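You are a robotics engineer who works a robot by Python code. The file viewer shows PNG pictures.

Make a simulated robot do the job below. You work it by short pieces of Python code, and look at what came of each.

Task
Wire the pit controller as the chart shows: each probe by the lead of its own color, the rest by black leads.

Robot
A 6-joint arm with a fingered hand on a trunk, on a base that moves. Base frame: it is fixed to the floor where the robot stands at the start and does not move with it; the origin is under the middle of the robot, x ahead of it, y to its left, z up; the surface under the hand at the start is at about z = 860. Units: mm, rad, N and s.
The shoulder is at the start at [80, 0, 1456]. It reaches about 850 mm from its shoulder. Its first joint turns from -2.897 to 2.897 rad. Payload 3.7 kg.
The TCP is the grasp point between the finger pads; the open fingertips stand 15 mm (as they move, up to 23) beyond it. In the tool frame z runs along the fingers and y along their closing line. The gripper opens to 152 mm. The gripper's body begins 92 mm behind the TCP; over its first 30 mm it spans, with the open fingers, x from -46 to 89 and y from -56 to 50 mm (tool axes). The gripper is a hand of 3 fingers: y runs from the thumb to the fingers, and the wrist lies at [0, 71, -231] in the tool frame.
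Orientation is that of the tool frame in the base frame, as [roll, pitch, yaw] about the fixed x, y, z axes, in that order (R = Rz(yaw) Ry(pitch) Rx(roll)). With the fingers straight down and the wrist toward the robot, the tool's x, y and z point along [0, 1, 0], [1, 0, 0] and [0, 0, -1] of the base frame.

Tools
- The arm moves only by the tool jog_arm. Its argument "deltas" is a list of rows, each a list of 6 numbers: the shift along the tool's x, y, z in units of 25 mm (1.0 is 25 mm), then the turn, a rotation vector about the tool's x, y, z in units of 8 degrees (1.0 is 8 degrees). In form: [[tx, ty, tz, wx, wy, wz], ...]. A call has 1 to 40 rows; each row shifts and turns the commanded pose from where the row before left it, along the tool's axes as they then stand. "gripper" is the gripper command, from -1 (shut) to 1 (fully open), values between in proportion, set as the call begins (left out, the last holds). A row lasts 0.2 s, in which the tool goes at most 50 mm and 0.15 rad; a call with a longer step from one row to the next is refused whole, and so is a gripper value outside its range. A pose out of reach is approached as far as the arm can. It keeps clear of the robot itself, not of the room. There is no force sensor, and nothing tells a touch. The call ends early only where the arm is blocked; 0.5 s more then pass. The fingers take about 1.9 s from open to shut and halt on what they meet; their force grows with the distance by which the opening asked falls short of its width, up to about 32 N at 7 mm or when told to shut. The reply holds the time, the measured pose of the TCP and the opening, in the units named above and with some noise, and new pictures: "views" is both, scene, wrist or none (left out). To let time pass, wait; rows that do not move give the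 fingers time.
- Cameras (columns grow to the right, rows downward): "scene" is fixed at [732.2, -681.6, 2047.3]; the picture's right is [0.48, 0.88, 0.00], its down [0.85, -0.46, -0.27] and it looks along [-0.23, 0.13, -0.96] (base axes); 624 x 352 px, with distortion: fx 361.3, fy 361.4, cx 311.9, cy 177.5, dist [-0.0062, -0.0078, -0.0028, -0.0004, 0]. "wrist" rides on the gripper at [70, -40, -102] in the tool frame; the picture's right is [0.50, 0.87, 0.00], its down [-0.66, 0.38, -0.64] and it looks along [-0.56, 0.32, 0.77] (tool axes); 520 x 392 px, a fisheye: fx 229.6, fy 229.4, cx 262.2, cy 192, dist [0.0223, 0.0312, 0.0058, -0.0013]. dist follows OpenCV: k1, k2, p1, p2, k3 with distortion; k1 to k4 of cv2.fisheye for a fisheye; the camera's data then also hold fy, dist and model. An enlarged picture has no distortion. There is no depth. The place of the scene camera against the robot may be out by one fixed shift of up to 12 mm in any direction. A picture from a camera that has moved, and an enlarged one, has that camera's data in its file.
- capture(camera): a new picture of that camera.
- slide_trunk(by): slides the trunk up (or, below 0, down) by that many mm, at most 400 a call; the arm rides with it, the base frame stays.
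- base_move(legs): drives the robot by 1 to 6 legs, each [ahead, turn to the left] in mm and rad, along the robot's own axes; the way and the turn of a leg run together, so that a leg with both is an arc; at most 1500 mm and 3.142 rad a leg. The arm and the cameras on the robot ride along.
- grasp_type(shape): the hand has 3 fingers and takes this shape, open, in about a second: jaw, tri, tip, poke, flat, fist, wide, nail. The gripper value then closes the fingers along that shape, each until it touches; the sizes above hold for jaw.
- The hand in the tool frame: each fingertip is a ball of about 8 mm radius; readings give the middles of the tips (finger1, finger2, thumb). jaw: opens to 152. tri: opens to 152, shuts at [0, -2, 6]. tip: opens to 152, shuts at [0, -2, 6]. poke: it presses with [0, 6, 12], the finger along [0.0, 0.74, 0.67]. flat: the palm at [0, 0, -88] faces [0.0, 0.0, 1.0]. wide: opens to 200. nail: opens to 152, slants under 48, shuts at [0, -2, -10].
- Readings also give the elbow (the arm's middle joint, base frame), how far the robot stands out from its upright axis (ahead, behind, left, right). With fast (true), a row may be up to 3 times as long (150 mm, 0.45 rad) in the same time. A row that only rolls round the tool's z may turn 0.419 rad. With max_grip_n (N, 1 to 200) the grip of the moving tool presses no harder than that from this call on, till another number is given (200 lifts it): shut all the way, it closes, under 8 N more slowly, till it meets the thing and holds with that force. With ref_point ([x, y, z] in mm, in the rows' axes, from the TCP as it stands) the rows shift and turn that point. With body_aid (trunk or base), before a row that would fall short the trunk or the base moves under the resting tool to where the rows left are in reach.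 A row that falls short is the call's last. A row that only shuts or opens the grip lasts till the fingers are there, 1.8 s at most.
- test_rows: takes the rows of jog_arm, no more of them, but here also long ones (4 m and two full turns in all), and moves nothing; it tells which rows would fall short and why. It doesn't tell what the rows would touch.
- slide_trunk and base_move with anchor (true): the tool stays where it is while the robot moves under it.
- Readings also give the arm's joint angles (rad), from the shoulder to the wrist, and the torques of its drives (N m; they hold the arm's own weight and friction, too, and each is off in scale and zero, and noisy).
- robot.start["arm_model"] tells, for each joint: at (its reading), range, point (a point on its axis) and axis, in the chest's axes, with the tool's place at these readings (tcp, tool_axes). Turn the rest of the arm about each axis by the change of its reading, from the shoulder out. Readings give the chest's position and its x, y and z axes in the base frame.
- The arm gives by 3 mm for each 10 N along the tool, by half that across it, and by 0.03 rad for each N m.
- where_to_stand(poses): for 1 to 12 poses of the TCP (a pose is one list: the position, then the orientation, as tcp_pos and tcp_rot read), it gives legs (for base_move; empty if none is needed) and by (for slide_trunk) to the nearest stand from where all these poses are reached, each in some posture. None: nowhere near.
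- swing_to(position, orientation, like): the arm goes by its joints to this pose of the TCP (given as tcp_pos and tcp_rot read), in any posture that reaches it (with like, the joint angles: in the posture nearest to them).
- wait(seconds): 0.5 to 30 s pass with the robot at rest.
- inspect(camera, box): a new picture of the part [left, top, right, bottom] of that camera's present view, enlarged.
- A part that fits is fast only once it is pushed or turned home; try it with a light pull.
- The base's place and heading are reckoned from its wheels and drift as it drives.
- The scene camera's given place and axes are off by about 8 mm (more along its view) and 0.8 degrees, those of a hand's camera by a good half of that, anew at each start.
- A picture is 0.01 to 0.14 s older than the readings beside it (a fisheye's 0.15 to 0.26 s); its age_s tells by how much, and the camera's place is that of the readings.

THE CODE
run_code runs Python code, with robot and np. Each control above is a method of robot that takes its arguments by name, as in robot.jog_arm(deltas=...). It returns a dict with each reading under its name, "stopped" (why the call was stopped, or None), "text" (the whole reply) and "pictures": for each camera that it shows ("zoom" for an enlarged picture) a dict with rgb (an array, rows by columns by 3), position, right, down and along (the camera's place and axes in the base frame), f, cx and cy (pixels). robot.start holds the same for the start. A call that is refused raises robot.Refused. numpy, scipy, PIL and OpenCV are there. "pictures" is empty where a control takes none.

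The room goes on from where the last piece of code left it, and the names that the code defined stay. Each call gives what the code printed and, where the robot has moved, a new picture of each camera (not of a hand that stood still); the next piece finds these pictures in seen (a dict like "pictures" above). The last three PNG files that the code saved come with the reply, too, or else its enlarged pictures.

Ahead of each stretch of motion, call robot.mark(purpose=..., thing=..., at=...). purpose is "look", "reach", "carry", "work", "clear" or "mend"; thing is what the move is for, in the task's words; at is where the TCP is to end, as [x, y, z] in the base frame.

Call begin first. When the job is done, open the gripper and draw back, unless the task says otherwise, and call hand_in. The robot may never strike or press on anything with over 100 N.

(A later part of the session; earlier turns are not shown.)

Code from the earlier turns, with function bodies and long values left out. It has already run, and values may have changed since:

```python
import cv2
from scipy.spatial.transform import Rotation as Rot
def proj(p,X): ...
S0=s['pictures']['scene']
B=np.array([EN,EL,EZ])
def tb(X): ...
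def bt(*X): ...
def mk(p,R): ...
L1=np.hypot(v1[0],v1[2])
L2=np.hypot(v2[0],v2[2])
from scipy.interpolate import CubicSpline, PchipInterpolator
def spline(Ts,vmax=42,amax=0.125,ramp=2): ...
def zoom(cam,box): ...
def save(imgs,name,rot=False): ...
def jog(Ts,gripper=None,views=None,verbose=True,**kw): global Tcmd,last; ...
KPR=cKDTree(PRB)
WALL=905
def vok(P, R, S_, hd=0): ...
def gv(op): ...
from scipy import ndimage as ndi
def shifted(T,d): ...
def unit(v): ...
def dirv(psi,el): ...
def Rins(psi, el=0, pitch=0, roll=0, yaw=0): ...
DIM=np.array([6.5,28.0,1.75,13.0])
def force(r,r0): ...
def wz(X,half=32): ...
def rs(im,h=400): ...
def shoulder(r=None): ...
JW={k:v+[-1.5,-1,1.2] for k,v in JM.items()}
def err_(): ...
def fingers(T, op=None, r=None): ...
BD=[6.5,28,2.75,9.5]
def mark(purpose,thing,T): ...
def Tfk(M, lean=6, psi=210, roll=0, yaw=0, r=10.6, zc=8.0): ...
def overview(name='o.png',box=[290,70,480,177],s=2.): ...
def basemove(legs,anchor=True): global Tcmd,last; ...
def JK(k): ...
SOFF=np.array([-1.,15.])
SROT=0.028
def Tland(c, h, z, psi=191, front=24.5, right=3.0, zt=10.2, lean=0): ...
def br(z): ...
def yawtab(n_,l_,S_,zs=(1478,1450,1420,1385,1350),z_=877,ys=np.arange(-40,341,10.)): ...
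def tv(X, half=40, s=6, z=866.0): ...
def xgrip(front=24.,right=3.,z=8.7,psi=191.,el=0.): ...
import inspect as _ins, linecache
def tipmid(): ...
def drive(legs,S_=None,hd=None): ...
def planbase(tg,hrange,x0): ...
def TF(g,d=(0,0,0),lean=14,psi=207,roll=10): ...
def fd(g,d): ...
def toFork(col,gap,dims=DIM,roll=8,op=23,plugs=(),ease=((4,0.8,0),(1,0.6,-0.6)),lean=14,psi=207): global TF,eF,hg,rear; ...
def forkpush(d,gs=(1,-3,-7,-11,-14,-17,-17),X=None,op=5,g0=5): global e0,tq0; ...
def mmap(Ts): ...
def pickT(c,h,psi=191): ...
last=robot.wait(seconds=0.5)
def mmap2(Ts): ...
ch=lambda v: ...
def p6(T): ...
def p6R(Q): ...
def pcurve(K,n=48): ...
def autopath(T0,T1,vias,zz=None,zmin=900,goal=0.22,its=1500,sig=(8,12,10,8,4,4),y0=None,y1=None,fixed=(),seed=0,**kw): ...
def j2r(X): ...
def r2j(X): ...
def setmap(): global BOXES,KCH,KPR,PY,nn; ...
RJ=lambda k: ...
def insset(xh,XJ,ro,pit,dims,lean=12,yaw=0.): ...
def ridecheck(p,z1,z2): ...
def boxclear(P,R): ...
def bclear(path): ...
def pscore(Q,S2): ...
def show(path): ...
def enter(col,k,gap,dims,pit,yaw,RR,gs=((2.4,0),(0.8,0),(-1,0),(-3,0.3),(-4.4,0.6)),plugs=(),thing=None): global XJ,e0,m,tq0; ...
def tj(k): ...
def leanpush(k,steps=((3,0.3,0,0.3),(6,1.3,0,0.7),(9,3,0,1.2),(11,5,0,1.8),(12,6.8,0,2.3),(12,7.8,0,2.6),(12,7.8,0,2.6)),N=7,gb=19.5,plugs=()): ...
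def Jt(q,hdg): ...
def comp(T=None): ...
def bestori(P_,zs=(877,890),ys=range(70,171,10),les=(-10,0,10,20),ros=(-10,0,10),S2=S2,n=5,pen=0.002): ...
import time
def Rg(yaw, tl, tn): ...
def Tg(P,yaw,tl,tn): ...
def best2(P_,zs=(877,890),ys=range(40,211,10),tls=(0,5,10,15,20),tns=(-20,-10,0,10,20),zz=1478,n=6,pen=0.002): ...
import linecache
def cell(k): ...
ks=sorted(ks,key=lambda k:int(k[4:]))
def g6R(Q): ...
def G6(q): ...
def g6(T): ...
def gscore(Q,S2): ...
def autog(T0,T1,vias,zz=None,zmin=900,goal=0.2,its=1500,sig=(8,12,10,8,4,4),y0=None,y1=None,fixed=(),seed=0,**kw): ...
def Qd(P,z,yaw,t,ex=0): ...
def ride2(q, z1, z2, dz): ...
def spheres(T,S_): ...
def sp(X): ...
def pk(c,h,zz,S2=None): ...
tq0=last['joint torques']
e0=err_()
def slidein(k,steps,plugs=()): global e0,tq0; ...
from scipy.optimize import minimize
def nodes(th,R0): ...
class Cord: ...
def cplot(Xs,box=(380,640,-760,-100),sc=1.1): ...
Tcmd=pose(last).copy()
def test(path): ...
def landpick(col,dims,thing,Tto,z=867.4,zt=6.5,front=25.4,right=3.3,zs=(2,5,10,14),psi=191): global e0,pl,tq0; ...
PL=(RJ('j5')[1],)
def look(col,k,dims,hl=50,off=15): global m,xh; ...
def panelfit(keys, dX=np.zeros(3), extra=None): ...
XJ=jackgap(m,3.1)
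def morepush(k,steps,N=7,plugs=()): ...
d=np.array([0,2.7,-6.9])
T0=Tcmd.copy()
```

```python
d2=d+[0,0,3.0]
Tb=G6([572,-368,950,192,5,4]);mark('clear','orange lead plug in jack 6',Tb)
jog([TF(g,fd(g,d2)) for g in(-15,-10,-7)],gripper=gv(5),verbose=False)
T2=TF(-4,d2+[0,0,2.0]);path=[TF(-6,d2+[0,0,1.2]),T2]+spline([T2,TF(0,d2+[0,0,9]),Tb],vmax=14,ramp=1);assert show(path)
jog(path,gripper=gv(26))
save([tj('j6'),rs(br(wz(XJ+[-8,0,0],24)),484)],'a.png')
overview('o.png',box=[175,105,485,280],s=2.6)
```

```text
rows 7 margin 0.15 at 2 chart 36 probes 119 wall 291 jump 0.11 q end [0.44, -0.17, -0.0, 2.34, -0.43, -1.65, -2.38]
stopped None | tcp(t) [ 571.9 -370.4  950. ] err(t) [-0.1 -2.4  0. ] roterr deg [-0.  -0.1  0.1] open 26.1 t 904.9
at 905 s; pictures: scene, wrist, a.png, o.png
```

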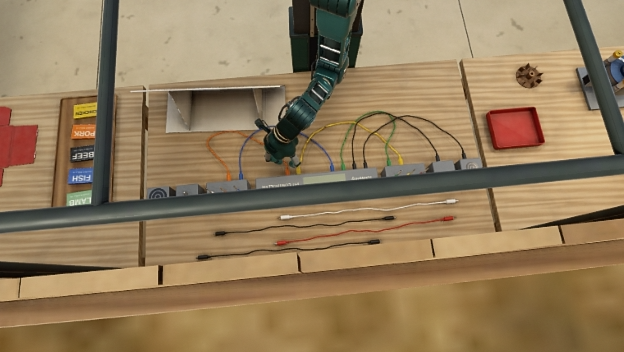

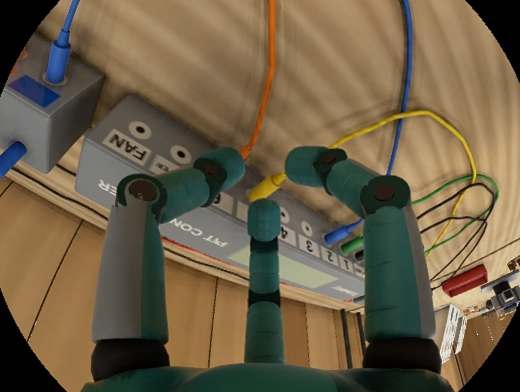

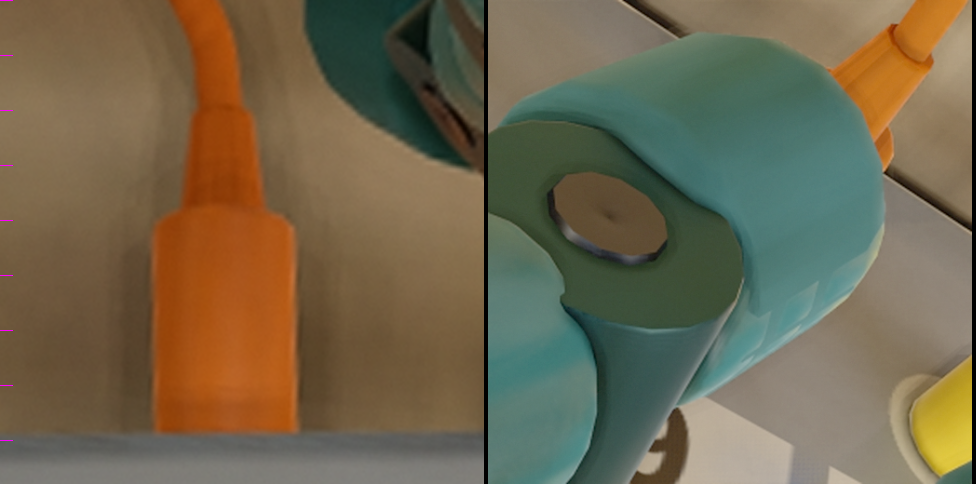

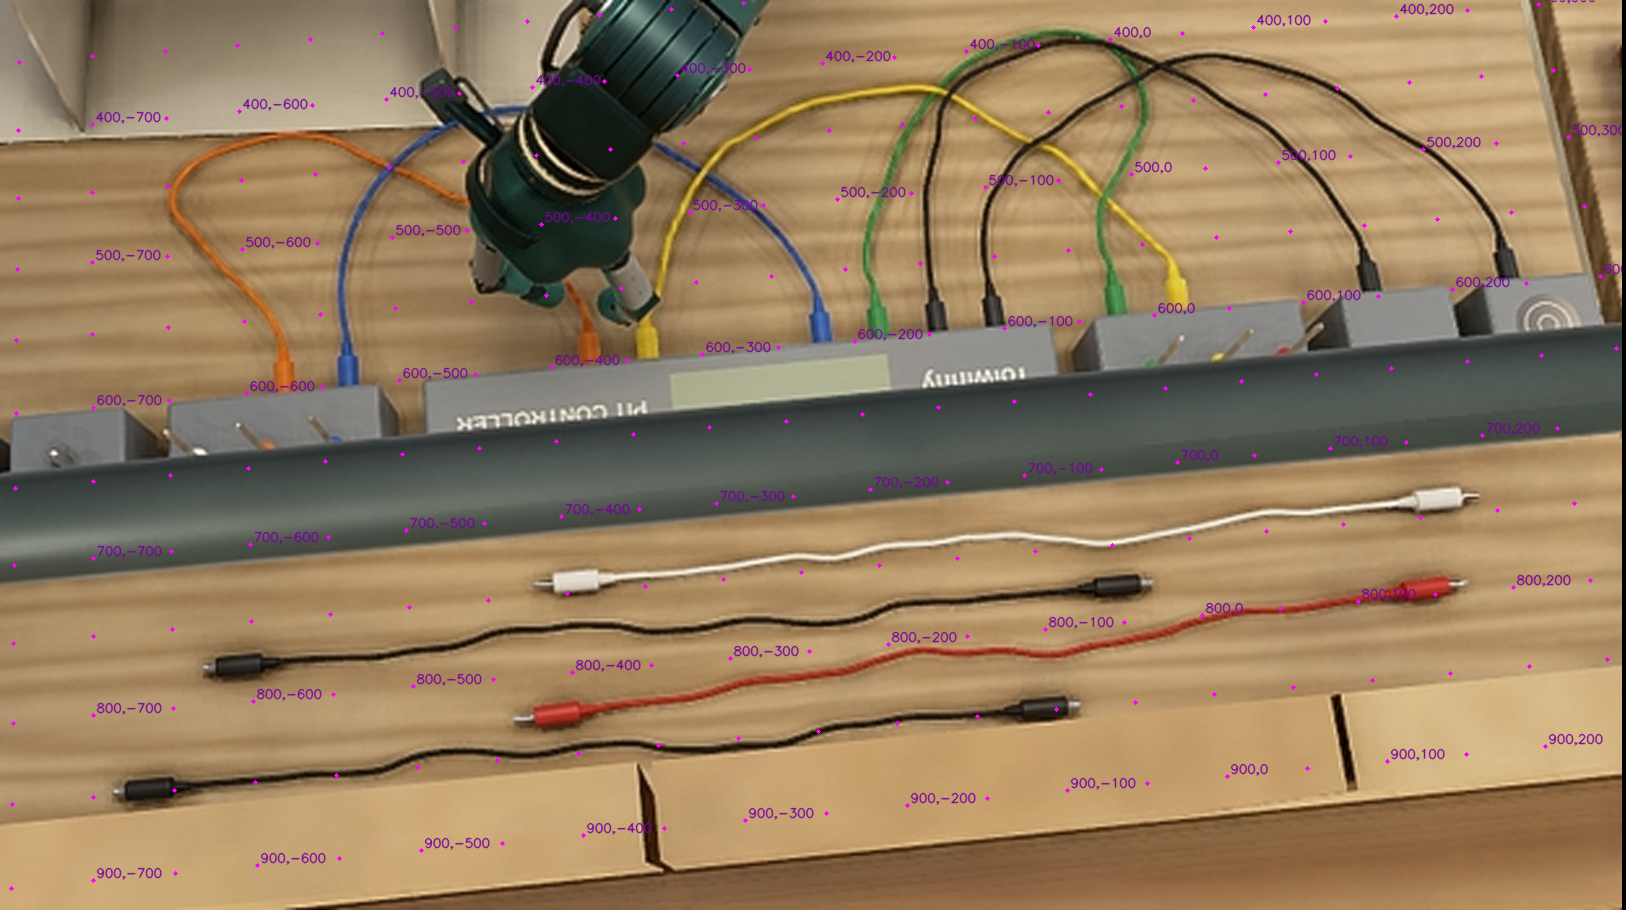

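```python
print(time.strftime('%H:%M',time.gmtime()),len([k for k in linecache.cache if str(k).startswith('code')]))
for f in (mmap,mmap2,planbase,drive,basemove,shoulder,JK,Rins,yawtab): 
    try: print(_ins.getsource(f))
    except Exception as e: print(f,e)
print(WALL,{k:RJ(k).round(1).tolist() for k in JW})
print(KPR.data.min(0),KPR.data.max(0),np.unique(KPR.data[:,:2].round(0),axis=0).tolist())
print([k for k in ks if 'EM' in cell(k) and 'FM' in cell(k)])
```

```text
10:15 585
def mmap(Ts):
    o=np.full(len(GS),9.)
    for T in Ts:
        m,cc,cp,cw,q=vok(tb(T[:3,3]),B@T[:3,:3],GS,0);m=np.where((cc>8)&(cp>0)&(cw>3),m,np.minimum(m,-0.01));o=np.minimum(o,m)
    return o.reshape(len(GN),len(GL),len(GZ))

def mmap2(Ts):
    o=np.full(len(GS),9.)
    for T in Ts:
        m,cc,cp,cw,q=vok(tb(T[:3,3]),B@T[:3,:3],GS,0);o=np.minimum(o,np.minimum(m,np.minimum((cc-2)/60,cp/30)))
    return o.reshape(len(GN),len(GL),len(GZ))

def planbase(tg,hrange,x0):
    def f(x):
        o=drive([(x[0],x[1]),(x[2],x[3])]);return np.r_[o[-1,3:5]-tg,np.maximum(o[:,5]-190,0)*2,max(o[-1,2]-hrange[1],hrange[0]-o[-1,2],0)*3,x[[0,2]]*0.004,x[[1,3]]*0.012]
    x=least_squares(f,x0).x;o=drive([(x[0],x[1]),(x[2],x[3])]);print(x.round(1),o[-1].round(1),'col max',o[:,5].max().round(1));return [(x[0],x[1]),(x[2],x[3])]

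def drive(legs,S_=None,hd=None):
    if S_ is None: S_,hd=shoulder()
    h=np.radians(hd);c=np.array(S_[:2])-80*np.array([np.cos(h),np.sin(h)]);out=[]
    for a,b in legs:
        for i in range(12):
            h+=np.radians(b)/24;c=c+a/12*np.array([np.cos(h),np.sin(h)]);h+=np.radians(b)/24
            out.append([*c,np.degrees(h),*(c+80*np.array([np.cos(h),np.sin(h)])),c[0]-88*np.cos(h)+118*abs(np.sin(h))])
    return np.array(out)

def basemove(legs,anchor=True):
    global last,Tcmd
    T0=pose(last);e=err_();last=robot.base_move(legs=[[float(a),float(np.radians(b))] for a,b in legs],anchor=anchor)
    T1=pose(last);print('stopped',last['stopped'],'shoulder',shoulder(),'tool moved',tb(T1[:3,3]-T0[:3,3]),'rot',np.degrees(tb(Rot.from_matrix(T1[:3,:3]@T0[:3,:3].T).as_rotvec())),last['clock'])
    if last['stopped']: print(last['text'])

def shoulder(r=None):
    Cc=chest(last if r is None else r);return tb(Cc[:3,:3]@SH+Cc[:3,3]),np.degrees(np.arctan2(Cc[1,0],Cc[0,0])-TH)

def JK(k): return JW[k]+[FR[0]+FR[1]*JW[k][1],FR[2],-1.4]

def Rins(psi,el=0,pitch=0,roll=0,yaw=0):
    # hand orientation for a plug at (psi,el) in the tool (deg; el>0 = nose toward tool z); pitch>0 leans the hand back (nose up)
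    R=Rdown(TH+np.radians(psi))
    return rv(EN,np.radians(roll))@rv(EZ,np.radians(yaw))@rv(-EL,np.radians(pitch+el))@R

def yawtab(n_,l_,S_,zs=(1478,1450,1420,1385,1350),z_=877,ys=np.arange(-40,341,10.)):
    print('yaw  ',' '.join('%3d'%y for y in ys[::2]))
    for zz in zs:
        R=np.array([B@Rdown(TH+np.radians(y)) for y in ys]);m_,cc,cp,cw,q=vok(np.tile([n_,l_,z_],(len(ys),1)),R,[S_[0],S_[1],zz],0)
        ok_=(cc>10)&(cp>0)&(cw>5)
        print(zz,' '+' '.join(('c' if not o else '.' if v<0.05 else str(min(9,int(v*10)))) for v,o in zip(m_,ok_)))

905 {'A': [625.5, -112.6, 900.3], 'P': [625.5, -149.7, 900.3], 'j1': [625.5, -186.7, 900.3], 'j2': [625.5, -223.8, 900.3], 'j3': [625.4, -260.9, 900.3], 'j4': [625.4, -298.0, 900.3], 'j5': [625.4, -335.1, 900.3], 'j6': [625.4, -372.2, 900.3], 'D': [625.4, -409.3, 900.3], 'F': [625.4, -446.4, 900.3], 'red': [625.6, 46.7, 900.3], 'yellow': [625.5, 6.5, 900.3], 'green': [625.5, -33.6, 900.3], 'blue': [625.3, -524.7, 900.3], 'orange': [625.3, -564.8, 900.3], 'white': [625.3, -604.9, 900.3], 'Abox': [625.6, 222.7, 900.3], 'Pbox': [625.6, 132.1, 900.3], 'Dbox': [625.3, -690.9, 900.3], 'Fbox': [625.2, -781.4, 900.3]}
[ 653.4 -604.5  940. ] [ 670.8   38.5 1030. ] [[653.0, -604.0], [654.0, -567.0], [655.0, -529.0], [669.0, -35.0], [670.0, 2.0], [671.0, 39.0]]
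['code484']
at 905 s; pictures: none, as the robot has not moved
```

```python
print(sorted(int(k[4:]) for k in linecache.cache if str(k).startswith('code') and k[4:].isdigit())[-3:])
GN=np.arange(230,361,20.);GL=np.arange(-480,-59,30.);GZ=np.arange(1478,1230,-24.)
GS=np.array([[a,b,c_] for a in GN for b in GL for c_ in GZ])
def mmap3(Ts):
    o=np.full(len(GS),9.)
    for T in Ts:
        m_,cc,cp,cw,q=vok(tb(T[:3,3]),B@T[:3,:3],GS,0);o=np.minimum(o,np.minimum.reduce([m_,(cc-4)/60,cp/30,cw/30]))
    return o.reshape(len(GN),len(GL),len(GZ))
def prmap(name,M):
    best=M.max(-1);zi=M.argmax(-1)
    print(name,' l from %d to %d'%(GL[0],GL[-1]))
    for i,n_ in enumerate(GN): print('  ',int(n_),''.join(ch(v) for v in best[i]),' ',''.join('.' if b_<0.03 else 'abcdefghijklm'[k] for b_,k in zip(best[i],zi[i])))
xb=xgrip(26,5,9.8,188,1);print(GZ)
EM={};FM={}
for k,dims in(('white',DIM),('Dbox',BD),('Fbox',BD)):
    X=RJ(k)+[0,0,1]
    for ro in(-5,0,5,10,15,20,25): EM[k,ro]=mmap3(insset(xb,X,ro,4.5,dims))
    for psi in(198,203,207):
        for ro in(-10,0,10,20): FM[k,psi,ro]=mmap3([Tfk(X+[-g_,0,0],9,psi,ro,PY,r=12.3) for g_ in(52,32,22)])
for k,ros in(('white',(0,5,10)),('Dbox',(10,15,20,25)),('Fbox',(10,15,20,25))):
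    E=np.max([EM[k,r] for r in ros],0);F=np.max([FM[kk] for kk in FM if kk[0]==k and kk[1]>=198],0)
    prmap(k+' entry',E);prmap(k+' fork',F)
```

```text
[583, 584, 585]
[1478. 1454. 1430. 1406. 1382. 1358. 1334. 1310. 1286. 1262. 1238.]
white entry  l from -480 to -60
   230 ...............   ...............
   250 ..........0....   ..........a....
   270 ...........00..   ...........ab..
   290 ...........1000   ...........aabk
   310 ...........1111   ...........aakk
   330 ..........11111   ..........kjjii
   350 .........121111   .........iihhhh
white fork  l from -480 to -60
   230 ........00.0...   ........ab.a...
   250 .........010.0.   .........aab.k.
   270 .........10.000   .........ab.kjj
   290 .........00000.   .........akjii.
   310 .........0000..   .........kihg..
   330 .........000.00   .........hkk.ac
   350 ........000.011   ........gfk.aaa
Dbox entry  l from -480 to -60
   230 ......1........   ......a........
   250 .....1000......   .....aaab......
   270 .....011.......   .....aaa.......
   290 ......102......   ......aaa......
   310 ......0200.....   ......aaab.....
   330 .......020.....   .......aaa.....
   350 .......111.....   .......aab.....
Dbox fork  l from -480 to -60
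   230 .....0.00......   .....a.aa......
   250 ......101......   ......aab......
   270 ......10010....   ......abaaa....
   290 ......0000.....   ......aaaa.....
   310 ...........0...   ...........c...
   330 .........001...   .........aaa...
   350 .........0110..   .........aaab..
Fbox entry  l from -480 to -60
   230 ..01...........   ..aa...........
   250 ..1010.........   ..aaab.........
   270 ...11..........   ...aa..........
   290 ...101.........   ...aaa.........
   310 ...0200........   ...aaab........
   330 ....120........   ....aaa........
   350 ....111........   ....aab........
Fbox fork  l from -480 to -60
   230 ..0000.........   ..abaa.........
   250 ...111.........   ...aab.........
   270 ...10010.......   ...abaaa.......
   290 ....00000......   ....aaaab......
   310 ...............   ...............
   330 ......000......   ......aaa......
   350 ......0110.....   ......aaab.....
at 905 s; pictures: none, as the robot has not moved
```

```python
GL=np.arange(-1200,-479,30.);GS=np.array([[a,b,c_] for a in GN for b in GL for c_ in GZ])
EM2={};FM2={}
for k,dims in(('white',DIM),('Dbox',BD),('Fbox',BD)):
    X=RJ(k)+[0,0,1]
    for ro in(0,10,15,20,25): EM2[k,ro]=mmap3(insset(xb,X,ro,4.5,dims))
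    for psi in(207,):
        for ro in(0,10,20): FM2[k,psi,ro]=mmap3([Tfk(X+[-g_,0,0],10,psi,ro,PY,r=12.3) for g_ in(52,32,22)])
for k,ros in(('white',(0,10,15)),('Dbox',(20,25)),('Fbox',(20,25))):
    E=np.max([EM2[k,r] for r in ros],0);F=np.max([FM2[kk] for kk in FM2 if kk[0]==k],0)
    prmap(k+' both',np.minimum(E,F))
p=robot.capture(camera='scene')['pictures']['scene'];z=zoom('scene',[0,0,260,230]);save([cv2.resize(z['rgb'],None,fx=2.2,fy=2.2,interpolation=cv2.INTER_CUBIC)],'s.png')
print(tb(S0['position']))
```

```text
white both  l from -1200 to -480
   230 .........................   .........................
   250 .......1.................   .......a.................
   270 ......00.................   ......ba.................
   290 ......1..................   ......a..................
   310 ....002..................   ....dba..................
   330 .....210.................   .....baa.................
   350 ...01110.................   ...ecbaa.................
Dbox both  l from -1200 to -480
   230 11000....................   ihcba....................
   250 11121....................   gecaa....................
   270 222210...................   fdbaaa...................
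   290 223212...................   edbaaa...................
   310 2333210..................   ecaaaac..................
   330 233322100................   dbaaaaabc................
   350 233222110................   dbaaaaaab................
Fbox both  l from -1200 to -480
   230 3343333211...............   cbaaaaaabd...............
   250 3433333321...............   baaaaaaabc...............
   270 33332222210..............   aaaaaaaaabd..............
   290 33222222220..............   aaaaaaaaabc..............
   310 33222222221..............   aaaaaaaaabc..............
   330 32222222211..............   aaaaaaaaabc..............
   350 22211112210..............   aaaaaaaaaac..............
[ 941.8 -337.1 2047.3]
at 905 s; pictures: s.png
```

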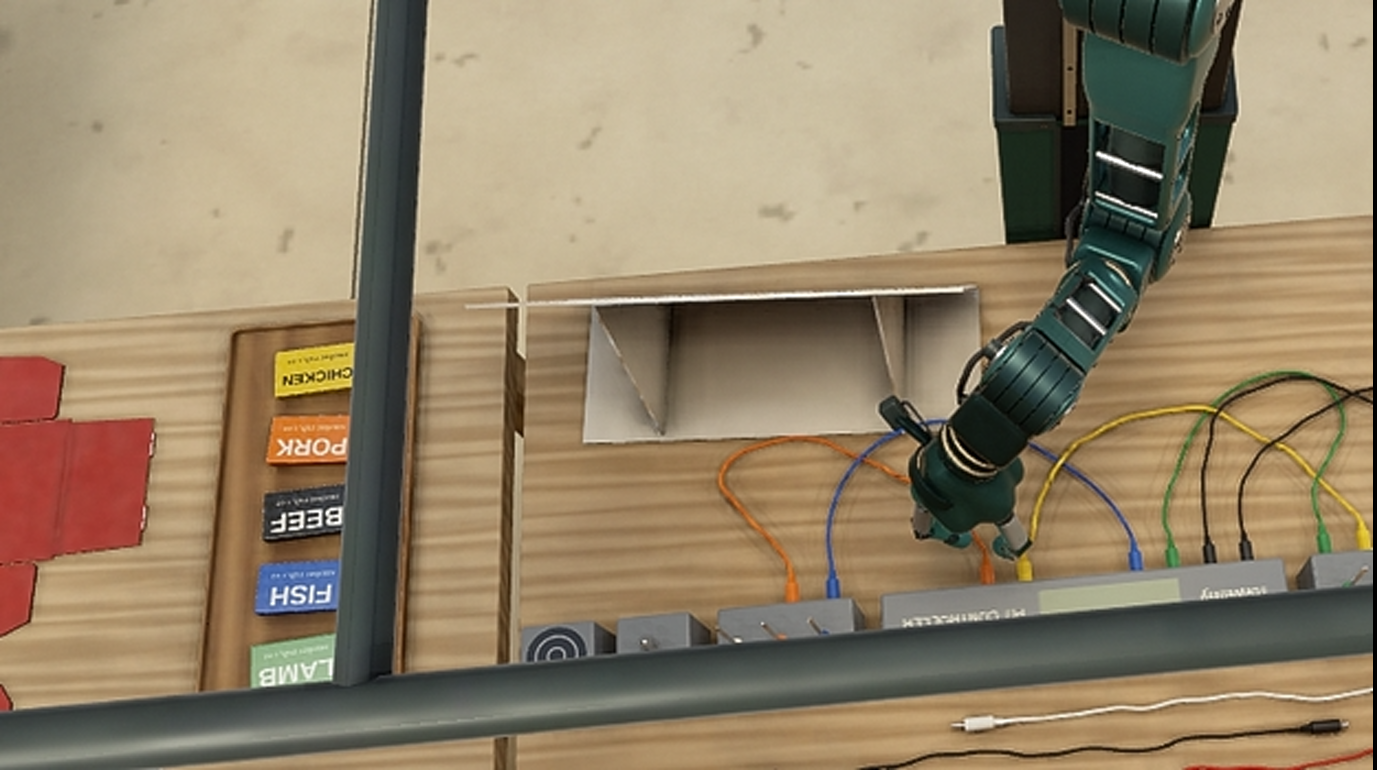

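```python
print(L1,L2)
GN=np.arange(270,361,20.);GL=np.arange(-480,121,30.);GZ=np.arange(1478,1090,-32.);GS=np.array([[a,b,c_] for a in GN for b in GL for c_ in GZ]);print(GZ)
def pickM(c,h): return mmap3(pickT(c,h))
for nm,c,h in(('b3R',(780,-606),-90),('b3R-65',(785,-570),-65),('R at -500',(785,-500),-60),('whR',(785,-370),-70),('redR',(790,-290),-60),('b3L',(782,-51),90),('b4L',(815,-150),75),('whL',(765,130),92),('redL',(802,143),93)): prmap(nm,pickM(c,h))
```

```text
343.157348227357 264.0428984678563
[1478. 1446. 1414. 1382. 1350. 1318. 1286. 1254. 1222. 1190. 1158. 1126. 1094.]
b3R  l from -480 to 120
   270 .....................   .....................
   290 .....................   .....................
   310 .....................   .....................
   330 .....................   .....................
   350 .....................   .....................
b3R-65  l from -480 to 120
   270 .....................   .....................
   290 .....................   .....................
   310 ....00.0.............   ....ef.h.............
   330 .00010000............   .ccddeffh............
   350 01001011100..........   bbbccddefhj..........
R at -500  l from -480 to 120
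   270 .....................   .....................
   290 ....0.0..0...........   ....e.f..i...........
   310 ....00001100.........   ....ddeefgik.........
   330 ...0110111110........   ...cccddefghk........
   350 .0011011111111.......   .bbbbbccdefghk.......
whR  l from -480 to 120
   270 .....................   .....................
   290 .....................   .....................
   310 .....................   .....................
   330 ..........0.000......   ..........d.efg......
   350 ......00..0.1000.....   ......bb..c.defg.....
redR  l from -480 to 120
   270 .....................   .....................
   290 ..............00.....   ..............gh.....
   310 ..........00.00000...   ..........dd.efghi...
   330 .........00101011100.   .........cccddeefgil.
   350 .....0000011011111110   .....bbbbbbbccddefgil
b3L  l from -480 to 120
   270 .02332211....01234455   .ggfdccba....aaaabbcc
   290 .14333221....01234455   .ffedcbaa....aaaaaabc
   310 1344333210...01234556   gfedcbaaaa...aaaaaabb
   330 2344433210...01234566   feecbbaaaa...aaaaaaab
   350 4554443210...01234567   fedcbaaaaa...aaaaaaaa
b4L  l from -480 to 120
   270 .1344332210...0112333   .feedccbbaa...bbccdef
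   290 13344432210...0122334   feddccbbaaa...aabbcde
   310 33544433210...0123344   edddcbaaaaa...aaabbcd
   330 45555443210...0123444   edccbaaaaaa...aaaabcd
   350 45655543210...0123445   ddcbbaaaaaa...aaaaabc
whL  l from -480 to 120
   270 ......333322210...012   ......khfedcbaa...aaa
   290 .....3444333210....12   .....ligedcbaaa....aa
   310 ....14444433210....12   ....lkhfdcbbaaa....aa
   330 ....34444443221....12   ....ligedcbaaaa....aa
   350 ...1455555443210...02   ...lkhfecbaaaaaa...aa
redL  l from -480 to 120
   270 .......12221100...012   .......ligfedcb...aaa
   290 .......33322110...012   .......jhfedcba...aaa
   310 ......333332210....12   ......ligedcbaa....aa
   330 .....1343333210....12   .....ljgfdcbaaa....aa
   350 .....3444333321....01   .....khfedcbaaa....aa
at 905 s; pictures: none, as the robot has not moved
```

```python
def pickmap(S2,hs=(-70,-55,-40,-20,0),ns=(840,820,800,785,770),ls=np.arange(-150,-651,-25.),zs=np.arange(1478,1100,-32.)):
    SS=np.array([[S2[0],S2[1],z_] for z_ in zs]);print('stand',S2,'l from %d to %d, h'%(ls[0],ls[-1]),hs)
    for n_ in ns:
        row=[]
        for h in hs:
            s=''
            for l_ in ls:
                o=np.full(len(zs),9.)
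                for T in pickT((n_,l_),h):
                    m_,cc,cp,cw,q=vok(tb(T[:3,3]),B@T[:3,:3],SS,0);o=np.minimum(o,np.minimum.reduce([m_,(cc-4)/60,cp/30,(cw+3)/30]))
                P_,R_=fingers(pickT((n_,l_),h)[0],r=(23,23,23));bc=(P_[:,0]-R_)[P_[:,2]-R_<936].min()-708
                s+=ch(min(o.max(),(bc+2)/20))
            row.append(s)
        print(n_,' | '.join(row))
pickmap((351,-217));pickmap((320,-265));pickmap((315,-360))
```

```text
stand (351, -217) l from -150 to -650, h (-70, -55, -40, -20, 0)
840 ..................... | ..................... | ..................... | 22222333444444444443. | 334445555656666665553
820 ..................... | ..................... | 00001111222232332221. | 222333344444454454443 | 444455566666666666554
800 ..................... | ...01111011111111110. | 111111222323333333322 | 223334444454555455544 | 445555666666666666554
785 ......00..00000000... | 0...0001121121221111. | 001222222233333333333 | 223333445445555555554 | 111111111111111111111
770 ........001010100000. | .01111121122122212121 | 11111222333343400.003 | ..................... | .....................
stand (320, -265) l from -150 to -650, h (-70, -55, -40, -20, 0)
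840 ..................... | ..................... | ..................... | 01112223333333433310. | 233334444555555543310
820 ..................... | ..................... | ....011111112222221.. | 01112333333343444332. | 233444455555555554422
800 ..................... | .........0010101110.. | ...01111222222222221. | 121222333334444444321 | 334444555556666654433
785 ...........0...0..... | ......00011011111110. | .00001111122323233221 | 112223333444454545332 | 111111111111111111111
770 ..........0..0.00.0.. | .....011110111111111. | ..111111222223300.001 | ..................... | .....................
stand (315, -360) l from -150 to -650, h (-70, -55, -40, -20, 0)
840 ..................... | ..................... | ..................... | ..0.01111222233333332 | 112223334444555455444
820 ..................... | ..................... | .........111111122221 | ...101112222333434343 | 122323344445555555454
800 ..................... | ............001010100 | .....0..0112211222222 | .00112222223334444444 | 122333344555555555454
785 ..................... | ........0000110010111 | ......000011122222222 | 0.0111223333444444444 | 111111111111111111111
770 .............0..0.0.. | ...........0001111111 | ....0.01111222200.003 | ..................... | .....................
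at 905 s; pictures: none, as the robot has not moved
```

```python
def tiltT(T,c,h,ro,z=867.1):
    # roll the hand about the plug's axis; ro>0: the hand's top goes to the plug's right
    Rr=Rot.from_rotvec(np.radians(ro)*bt(dirv(np.radians(h),0))).as_matrix();P=bt(c[0],c[1],z);return mk(P+Rr@(T[:3,3]-P),Rr@T[:3,:3])
def pickR(c,h,ro,psi=191): T=tiltT(Tland(c,h,867.1,psi,26,3,8),c,h,ro);return [T,shifted(T,(0,0,14))]
print(g6(pickR((783,-606),-90,6)[0]))
def bestz(Ts,S2,zs=np.arange(1478,1100,-12.)):
    SS=np.array([[S2[0],S2[1],z_] for z_ in zs]);o=np.full(len(zs),9.)
    for T in Ts:
        m_,cc,cp,cw,q=vok(tb(T[:3,3]),B@T[:3,:3],SS,0);o=np.minimum(o,np.minimum.reduce([m_,(cc-4)/60,cp/30,(cw+3)/30]))
    return o.max(),zs[o.argmax()]
def backclr(T,r=23): P_,R_=fingers(T,r=(r,r,r));dn=P_[:,0]-708;dz=P_[:,2]-936.2;return (np.where(dz>0,np.hypot(np.maximum(dn,0),dz),dn)-R_).min()
for c,h in(((783,-606),-90),((783,-580),-75),((783,-560),-65),((783,-400),-90),((783,-400),-75),((790,-360),-60)):
  for ro in(0,4,7):
    Ts=pickR(c,h,ro);print(c,h,ro,'box %.0f'%backclr(Ts[0]),' '.join('%s:%.2f@%d'%(S2,*bestz(Ts,S2)) for S2 in((351,-217),(360,-270),(320,-265),(355,-360),(315,-360))))
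```

```text
[ 785.1 -594.   875.4  101.     6.     0. ]
(783, -606) -90 0 box 12 (351, -217):-9.00@1478 (360, -270):-0.09@1262 (320, -265):-9.00@1478 (355, -360):-0.06@1358 (315, -360):-0.19@1262
(783, -606) -90 4 box 9 (351, -217):-9.00@1478 (360, -270):0.01@1310 (320, -265):-0.22@1118 (355, -360):0.05@1394 (315, -360):-0.04@1322
(783, -606) -90 7 box 7 (351, -217):-0.05@1214 (360, -270):0.06@1334 (320, -265):-0.07@1226 (355, -360):0.09@1418 (315, -360):0.02@1346
(783, -580) -75 0 box 14 (351, -217):0.02@1238 (360, -270):0.06@1334 (320, -265):-0.05@1226 (355, -360):0.10@1406 (315, -360):0.00@1334
(783, -580) -75 4 box 10 (351, -217):0.08@1274 (360, -270):0.13@1370 (320, -265):0.04@1274 (355, -360):0.15@1430 (315, -360):0.05@1358
(783, -580) -75 7 box 8 (351, -217):0.13@1298 (360, -270):0.20@1382 (320, -265):0.08@1298 (355, -360):0.21@1442 (315, -360):0.12@1382
(783, -560) -65 0 box 17 (351, -217):0.12@1298 (360, -270):0.15@1382 (320, -265):0.09@1298 (355, -360):0.17@1430 (315, -360):0.06@1370
(783, -560) -65 4 box 14 (351, -217):0.18@1322 (360, -270):0.23@1394 (320, -265):0.15@1322 (355, -360):0.21@1442 (315, -360):0.13@1394
(783, -560) -65 7 box 11 (351, -217):0.21@1346 (360, -270):0.27@1406 (320, -265):0.17@1334 (355, -360):0.26@1454 (315, -360):0.21@1406
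(783, -400) -90 0 box 12 (351, -217):-0.05@1394 (360, -270):-0.03@1430 (320, -265):-0.10@1370 (355, -360):-0.03@1442 (315, -360):-0.11@1382
(783, -400) -90 4 box 9 (351, -217):0.06@1430 (360, -270):0.05@1454 (320, -265):-0.03@1394 (355, -360):0.05@1466 (315, -360):-0.05@1406
(783, -400) -90 7 box 7 (351, -217):0.11@1442 (360, -270):0.14@1478 (320, -265):0.05@1418 (355, -360):0.09@1478 (315, -360):0.04@1430
(783, -400) -75 0 box 14 (351, -217):0.08@1418 (360, -270):0.04@1442 (320, -265):-0.03@1382 (355, -360):0.03@1454 (315, -360):-0.05@1394
(783, -400) -75 4 box 10 (351, -217):0.16@1442 (360, -270):0.14@1466 (320, -265):0.07@1418 (355, -360):0.13@1478 (315, -360):0.02@1418
(783, -400) -75 7 box 8 (351, -217):0.20@1454 (360, -270):0.19@1478 (320, -265):0.13@1430 (355, -360):0.11@1478 (315, -360):0.11@1442
(790, -360) -60 0 box 26 (351, -217):0.17@1442 (360, -270):0.14@1466 (320, -265):0.08@1406 (355, -360):0.07@1454 (315, -360):-0.01@1394
(790, -360) -60 4 box 23 (351, -217):0.21@1454 (360, -270):0.21@1478 (320, -265):0.16@1430 (355, -360):0.16@1478 (315, -360):0.06@1418
(790, -360) -60 7 box 21 (351, -217):0.26@1466 (360, -270):0.21@1478 (320, -265):0.20@1442 (355, -360):0.15@1478 (315, -360):0.15@1442
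at 905 s; pictures: none, as the robot has not moved
```

```python
GN=np.arange(300,366,10.);GL=np.arange(-420,-150,10.);GZ=np.arange(1478,1230,-16.);GS=np.array([[a,b,c_] for a in GN for b in GL for c_ in GZ])
def prm(names,Ms):
    print(' | '.join(n_.ljust(len(GL)) for n_ in names),' l %d..%d'%(GL[0],GL[-1]))
    for i,n_ in enumerate(GN): print(' | '.join(''.join(ch(v) for v in M.max(-1)[i]) for M in Ms),int(n_))
def EMap(k,ros,dims=BD): return np.max([mmap3(insset(xb,RJ(k)+[0,0,1],ro,4.5,dims)) for ro in ros],0)
def FMap(k,psis,ros,les=(8,)): return np.max([mmap3([Tfk(RJ(k)+[-g_,0,1],le,psi,ro,PY,r=12.3) for g_ in(48,32,24)]) for psi in psis for ro in ros for le in les],0)
for k in('D','F'): prm([k+' entry 20-25',k+' entry 10',k+' fork'],[EMap(k,(20,25)),EMap(k,(10,)),FMap(k,(203,207),(0,10,20))])
for k in('Dbox','Fbox'):
    prm([k+' entry 20-28',k+' entry 10-15',k+' fork 200+',k+' fork 90'],[EMap(k,(20,24,28)),EMap(k,(10,15)),FMap(k,(200,205),(-10,0,10,20,30)),FMap(k,(90,),(-20,-10,0,10,20),(8,15))])
```

```text
D entry 20-25               | D entry 10                  | D fork                       l -420..-160
..................000011112 | ................11222233334 | .............01222333333333 300
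..................001111122 | ...............011222333344 | .............01222223333333 310
.................0011111222 | ...............111222333344 | .............11222222233333 320
................00111122222 | ..............0112223333344 | ............011112222223322 330
................01111222223 | ..............0122222333334 | ............011111222222222 340
...............011111222223 | ..............1122222233333 | ............001111222222222 350
..............0011112222333 | .............01111222223333 | ............000111222222222 360
F entry 20-25               | F entry 10                  | F fork                       l -420..-160
.....................001111 | .................0111122222 | ...............011222222222 300
...................00001111 | ................01111222223 | ..............0012222222222 310
..................000111111 | ................01112222233 | ..............0111222222222 320
..................001111122 | ...............001112222333 | ..............0111222222222 330
.................0001111222 | ...............011122223333 | ..............0112222222221 340
................00111122222 | ..............0111222233333 | .............00112222222111 350
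...............001111222222 | .............01112223333333 | .............01111222221111 360
Dbox entry 20-28            | Dbox entry 10-15            | Dbox fork 200+              | Dbox fork 90                 l -420..-160
..........0101111.......... | ................11111...... | .........0..............00. | .000011121122212212111010.. 300
...........11102000........ | ................0202010.... | ........................... | ..001011112122222222211000. 310
...........0101111......... | .................11111..... | ........................... | ...00101121213322222121110. 320
............11102000....... | .................0201111... | ........................... | ...001011122223322222222111 330
............01111110....... | ..................111110... | .........................00 | ....00101122223333332221221 340
............0111111000..... | ..................11111110. | .......................0000 | ....00111112223333333322221 350
.............111111110..... | ..................01111000. | ......................00000 | .....0011112222333333333222 360
Fbox entry 20-28            | Fbox entry 10-15            | Fbox fork 200+              | Fbox fork 90                 l -420..-160
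.0101111................... | .......11111............... | 0..............00.......... | 11222222122120100.......... 300
..10102000................. | .......0202000............. | ........................... | 121232322222111000......... 310
..0111111.................. | ........11111.............. | ........................... | 21223322322222111100....... 320
...112121000............... | ........0201111............ | ........................... | 1222233323223221111010..... 330
...11111110................ | ........0111110............ | ................000000..... | 12222333333222222221100.... 340
...0111111000.............. | .........111110100......... | ..............00000010..... | 1122233333333322222221100.. 350
...0111111111.............. | .........11111000.......... | .............000001110.00.. | 11222233333333332222222100. 360
at 905 s; pictures: none, as the robot has not moved
```

```python
save([np.vstack([tv((575,-480),120,4.0,z=895)[280:760],tv((575,-210),120,4.0,z=895)[280:760]]),np.vstack([tv((575,20),120,4.0,z=895)[280:760],tv((575,200),120,4.0,z=895)[280:760]])],'a.png')
def backview(name='b.png',l0=-760,l1=240,n0=700,n1=910,s=1.9,z=865.):
    # top view of the strip behind the boxes, in the arm's reading frame
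    N_,L_=np.meshgrid(np.arange(n1,n0,-1./s),np.arange(l1,l0,-1./s),indexing='ij');P=r2j(np.stack([N_+3.5,L_,0*N_+z],-1).reshape(-1,3))
    P[:,0]-=SOFF[0]-SROT*P[:,1];P[:,1]-=SOFF[1]+SROT*(P[:,0]-500);uv=proj(S0,bt(P));im=np.zeros((N_.size,3),np.uint8)
    nt=int(np.ceil((l1-l0)/260));Lf=L_.ravel()
    for i in range(nt):
        k=(Lf>=l0+(l1-l0)*i/nt)&(Lf<=l0+(l1-l0)*(i+1)/nt);lo,hi=uv[k].min(0)-2,uv[k].max(0)+2;zz=zoom('scene',[lo[0],lo[1],hi[0],hi[1]]);q=proj(zz,bt(P[k])).astype(np.float32)
        im[k]=np.stack([ndi.map_coordinates(zz['rgb'][...,c_],[q[:,1],q[:,0]],order=1,mode='nearest') for c_ in range(3)],1)
    im=im.reshape(*N_.shape,3).copy()
    for n_ in range(int(np.ceil(n0/50)*50),int(n1),50):
        y=int((n1-n_)*s);cv2.putText(im,'%d'%n_,(2,y+4),0,0.42,(140,0,160),1,cv2.LINE_AA)
        for l_ in range(int(np.ceil(l0/50)*50),int(l1),50): cv2.circle(im,(int((l1-l_)*s),y),1,(255,0,255),-1)
    for l_ in range(int(np.ceil(l0/50)*50),int(l1),50): cv2.putText(im,'%d'%l_,(int((l1-l_)*s)-14,14),0,0.42,(140,0,160),1,cv2.LINE_AA)
    if name: save([im],name)
    return im
backview()
```

```text
at 905 s; pictures: a.png, b.png
```

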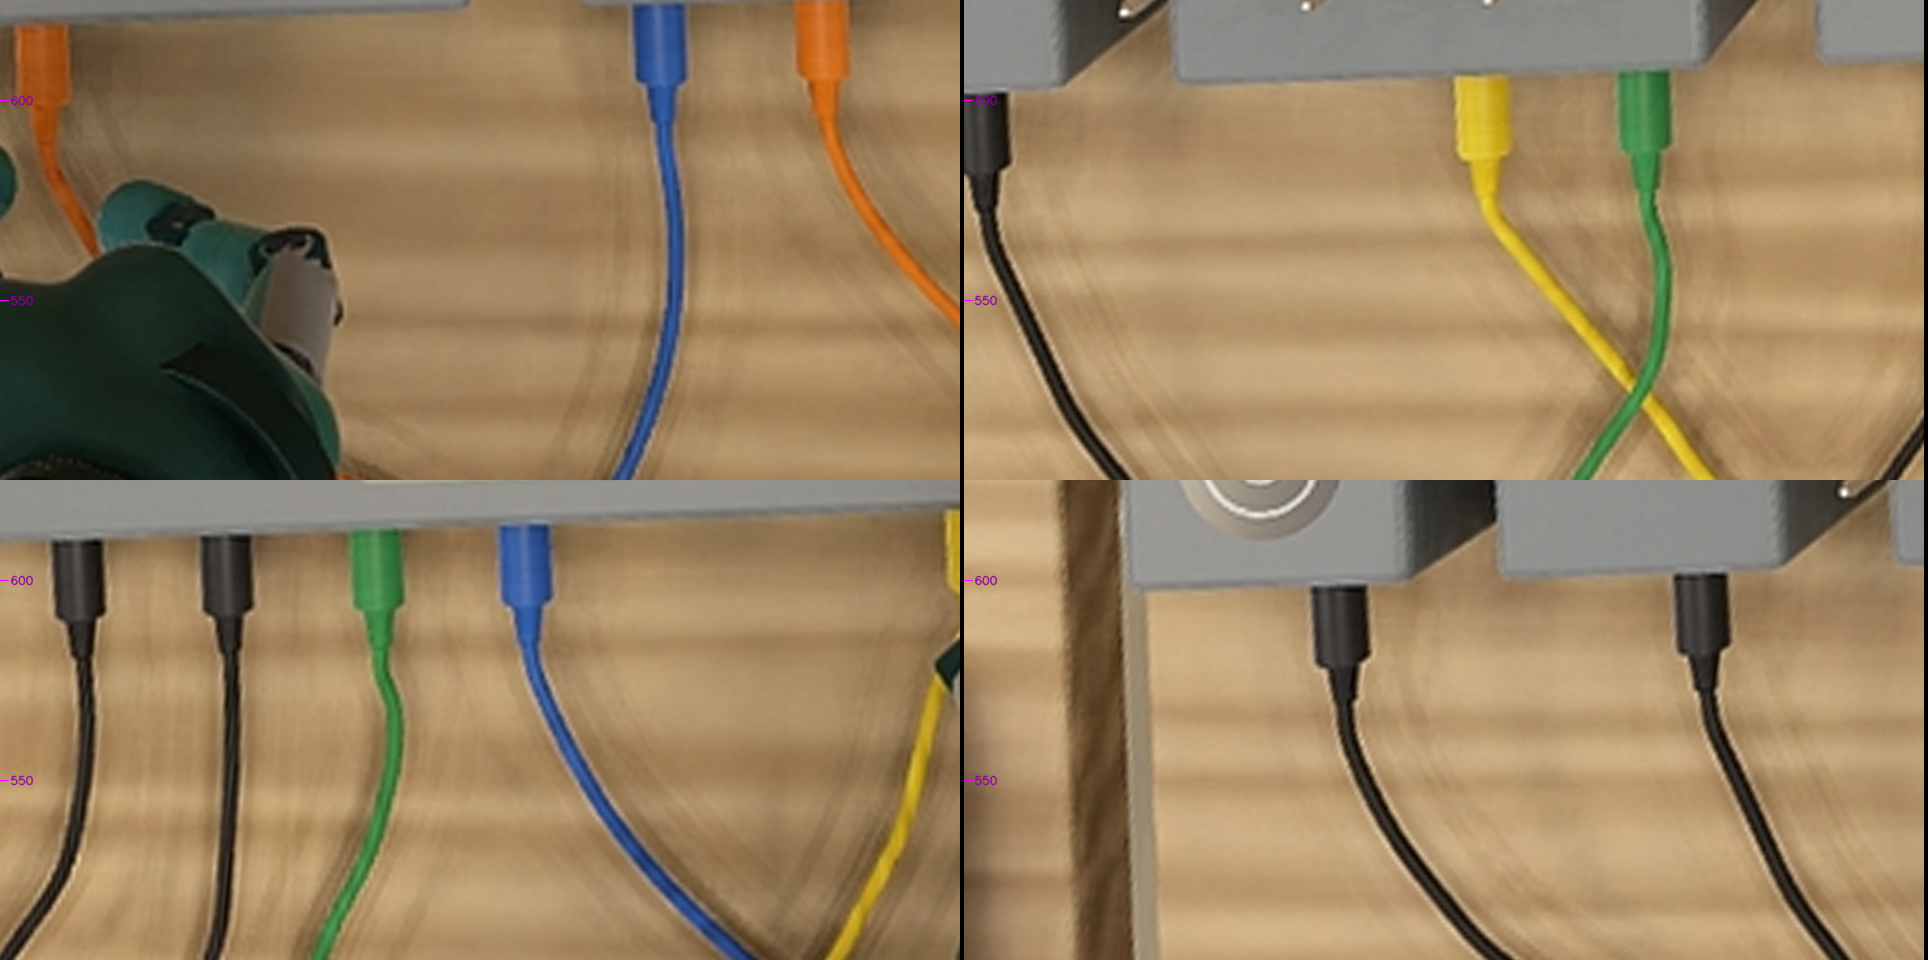

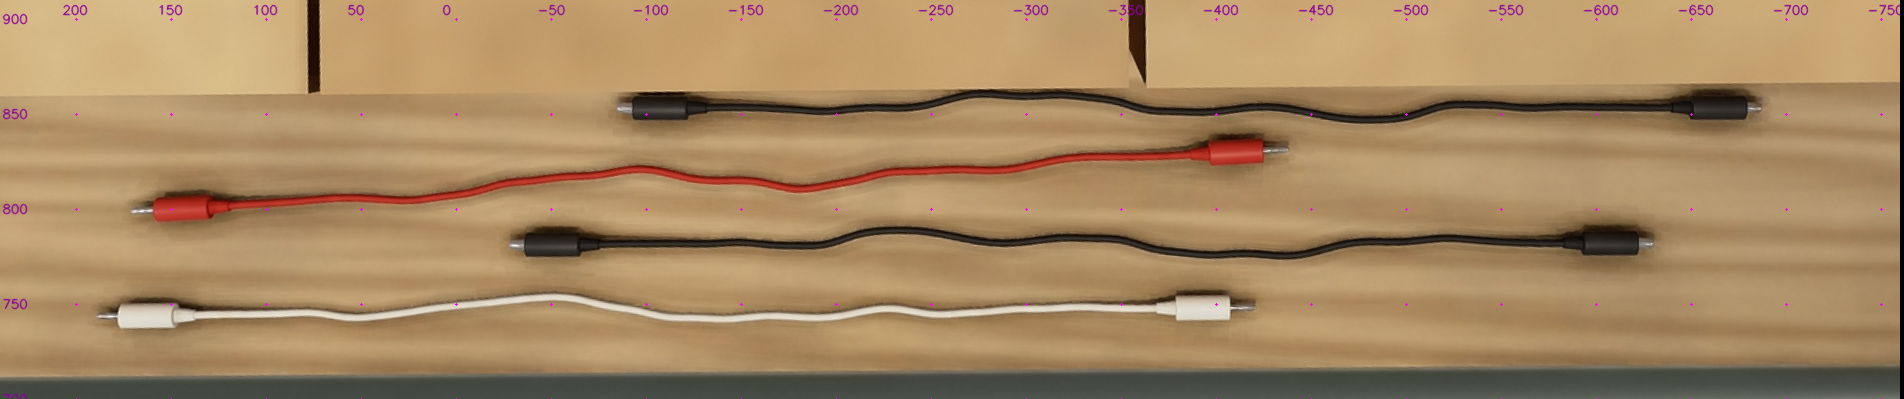

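```python
DS2=np.r_[38.,[25.6]*20,38.]
class Lead:
    # right plug (stiff neck) - cord - left plug (loose neck), all on the table
    def __init__(s,pts,hR,hL,fr=800e-9,mp=500.,rho=0.25,walls=(711,900)):
        pts=np.array(pts,float);u=np.r_[0,np.cumsum(np.linalg.norm(np.diff(pts,axis=0),axis=1))];f=PchipInterpolator(u,pts);Q=f(np.linspace(0,u[-1],21));d=np.diff(Q,axis=0)
        s.x=np.r_[(pts[0]+38*dirv(np.radians(hR),0)[:2])/200,np.unwrap(np.r_[np.radians(hR+180),np.arctan2(d[:,1],d[:,0]),np.radians(hL)])];s.fr,s.mp,s.rho,s.walls=fr,mp,rho,walls
        s.w=np.r_[0,0,0,10,50,[25.6]*13,50,10,0,0,0]
    def X(s,x=None): x=s.x if x is None else x;th=x[2:];return np.r_[[x[:2]*200],x[:2]*200+np.cumsum(DS2[:,None]*np.c_[np.cos(th),np.sin(th)],0)]
    def step(s,clamp=None,lim=2e-9):
        X0=s.X();eps=0.05;ax=[unit(X0[0]-X0[1]),unit(X0[-1]-X0[-2])]
        def f(x):
            th=x[2:];X=s.X(x);G=np.zeros_like(X);g=np.zeros(len(th));dt=np.diff(th[:-1]);kk=np.r_[2.,np.ones(len(dt)-1)]/25.6;E=0.5*(kk*dt**2).sum();g[:-2]-=kk*dt;g[1:-1]+=kk*dt
            D=X-X0;r=np.sqrt((D**2).sum(1)+eps**2);E+=s.fr*(s.w*r).sum()+lim*(D**2).sum();G+=s.fr*(s.w/r)[:,None]*D+2*lim*D
            for (i,j),a0 in zip(((1,0),(-2,-1)),ax):
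                l0=np.array([-a0[1],a0[0]])
                for t_,m_ in((0.3,0.5*s.mp+45),(0.95,0.5*s.mp)):
                    d=D[i]*(1-t_)+D[j]*t_;da,dl=d@a0,d@l0;r=np.sqrt(da**2+(s.rho*dl)**2+eps**2);E+=s.fr*m_*r;gg=s.fr*m_*(da*a0+s.rho**2*dl*l0)/r;G[i]+=gg*(1-t_);G[j]+=gg*t_
            k=2e-3;v=np.maximum(X[:,0]-s.walls[1],0)-np.maximum(s.walls[0]-X[:,0],0);E+=0.5*k*(v**2).sum();G[:,0]+=k*v
            if clamp is not None:
                i,t_,P,ang=clamp;d=X[i]*(1-t_)+X[i+1]*t_-P;E+=0.5*5e-3*d@d;G[i]+=5e-3*d*(1-t_);G[i+1]+=5e-3*d*t_
                if ang is not None: E+=0.25*(th[i]-ang)**2;g[i]+=0.5*(th[i]-ang)
            Gc=np.cumsum(G[::-1],0)[::-1];g+=DS2*(-Gc[1:,0]*np.sin(th)+Gc[1:,1]*np.cos(th));return E*1e3,np.r_[Gc[0]*200,g]*1e3
        s.x=minimize(f,s.x,jac=True,method='BFGS',options=dict(maxiter=200,gtol=1e-4)).x;return np.abs(s.X()-X0).max()
    def drag(s,way,dyaw=0,ds=5):
        X=s.X();way=np.array(way,float);d=np.diff(X,axis=0);t=np.clip(((way[0]-X[:-1])*d).sum(1)/(d*d).sum(1),0,1);C=X[:-1]+d*t[:,None];i=np.linalg.norm(C-way[0],axis=1).argmin();way[0]=C[i]
        u=np.r_[0,np.cumsum(np.linalg.norm(np.diff(way,axis=0),axis=1))];f=PchipInterpolator(u,way);a0=s.x[2+i]
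        for x in np.linspace(0,u[-1],int(u[-1]/ds)+2)[1:]: s.step((i,t[i],f(x),None if dyaw is None else a0+np.radians(dyaw)*x/u[-1]))
        return s.X()
    def release(s):
        for k in range(60):
            if s.step(None,lim=6e-7 if k<25 else 1e-7)<0.15: break
        return s.X()
    def ends(s):
        X=s.X();a,b=unit(X[0]-X[1]),unit(X[-1]-X[-2]);return 'R (%.0f,%.0f) h %.0f L (%.0f,%.0f) h %.0f'%(*(X[0]-14*a),np.degrees(np.arctan2(a[1],a[0])),*(X[-1]-14*b),np.degrees(np.arctan2(b[1],b[0])))
def lplot(Xs,box=(690,910,-720,260),sc=0.95):
    im=np.full((int((box[1]-box[0])*sc),int((box[3]-box[2])*sc),3),235,np.uint8);px=lambda P:np.c_[(box[3]-P[:,1])*sc,(box[1]-P[:,0])*sc].astype(np.int32)
    for P in([[708,260],[708,-720]],[[905,260],[905,-720]],[[745,188],[749,-420]],[[802,170],[831,-437]],[[854,-85],[854,-688]]): cv2.polylines(im,[px(np.array(P,float))],False,(170,170,170),1,cv2.LINE_AA)
    for X,c_ in zip(Xs,[(120,120,120),(255,0,255),(0,0,0),(0,160,0)]):
        p=px(X);cv2.polylines(im,[p[1:-1]],False,c_,2,cv2.LINE_AA);cv2.polylines(im,[p[-2:],p[:2]],False,c_,6,cv2.LINE_AA)
    return im
# check on the orange case: turned to -37, it sprang back to -55
for fr,rho in((500e-9,0.15),(800e-9,0.15),(800e-9,0.3),(1300e-9,0.15)):
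    Ld=Lead([(575,-601),(552,-572),(520,-525),(500,-470),(525,-400),(560,-340),(575,-270),(545,-200),(520,-150)],-52,100,fr=fr,rho=rho,walls=(430,622))
    Ld.drag([(554,-576),(528,-570),(503,-562)],17);a=Ld.ends();Ld.release();print(fr,rho,a,'|',Ld.ends())
B3=[(783,-583),(783,-500),(777,-420),(784,-330),(786,-230),(782,-150),(782,-74)];ims=[]
for way,dy in(([(781,-490),(745,-470)],10),([(783,-530),(800,-505),(752,-470)],25),([(783,-520),(750,-500)],22),([(783,-545),(812,-520),(795,-490),(762,-468)],35)):
    Ld=Lead(B3,-90,90,rho=0.15);Xa=Ld.X();Xb=Ld.drag(way,dy);a=Ld.ends();Xc=Ld.release();print(way,a,'|',Ld.ends());ims.append(lplot([Xa,Xb,Xc]))
save([np.vstack(ims)],'a.png')
```

```text
5e-07 0.15 R (548,-597) h -38 L (515,-116) h 103 | R (479,-639) h -88 L (523,-110) h 162
8e-07 0.15 R (548,-597) h -38 L (515,-117) h 99 | R (500,-634) h -72 L (520,-113) h 143
8e-07 0.3 R (548,-597) h -38 L (515,-117) h 100 | R (538,-610) h -44 L (516,-115) h 117
1.3e-06 0.15 R (548,-597) h -38 L (515,-117) h 98 | R (525,-620) h -55 L (515,-116) h 105
[(781, -490), (745, -470)] R (766,-585) h -80 L (775,-45) h 46 | R (755,-588) h -83 L (775,-45) h 44
[(783, -530), (800, -505), (752, -470)] R (782,-541) h -67 L (771,-33) h -20 | R (758,-550) h -81 L (771,-33) h -24
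[(783, -520), (750, -500)] R (776,-583) h -74 L (775,-45) h 48 | R (758,-589) h -81 L (775,-45) h 45
[(783, -545), (812, -520), (795, -490), (762, -468)] R (796,-520) h -57 L (777,-26) h -62 | R (771,-533) h -74 L (777,-26) h -67
at 905 s; pictures: a.png
```

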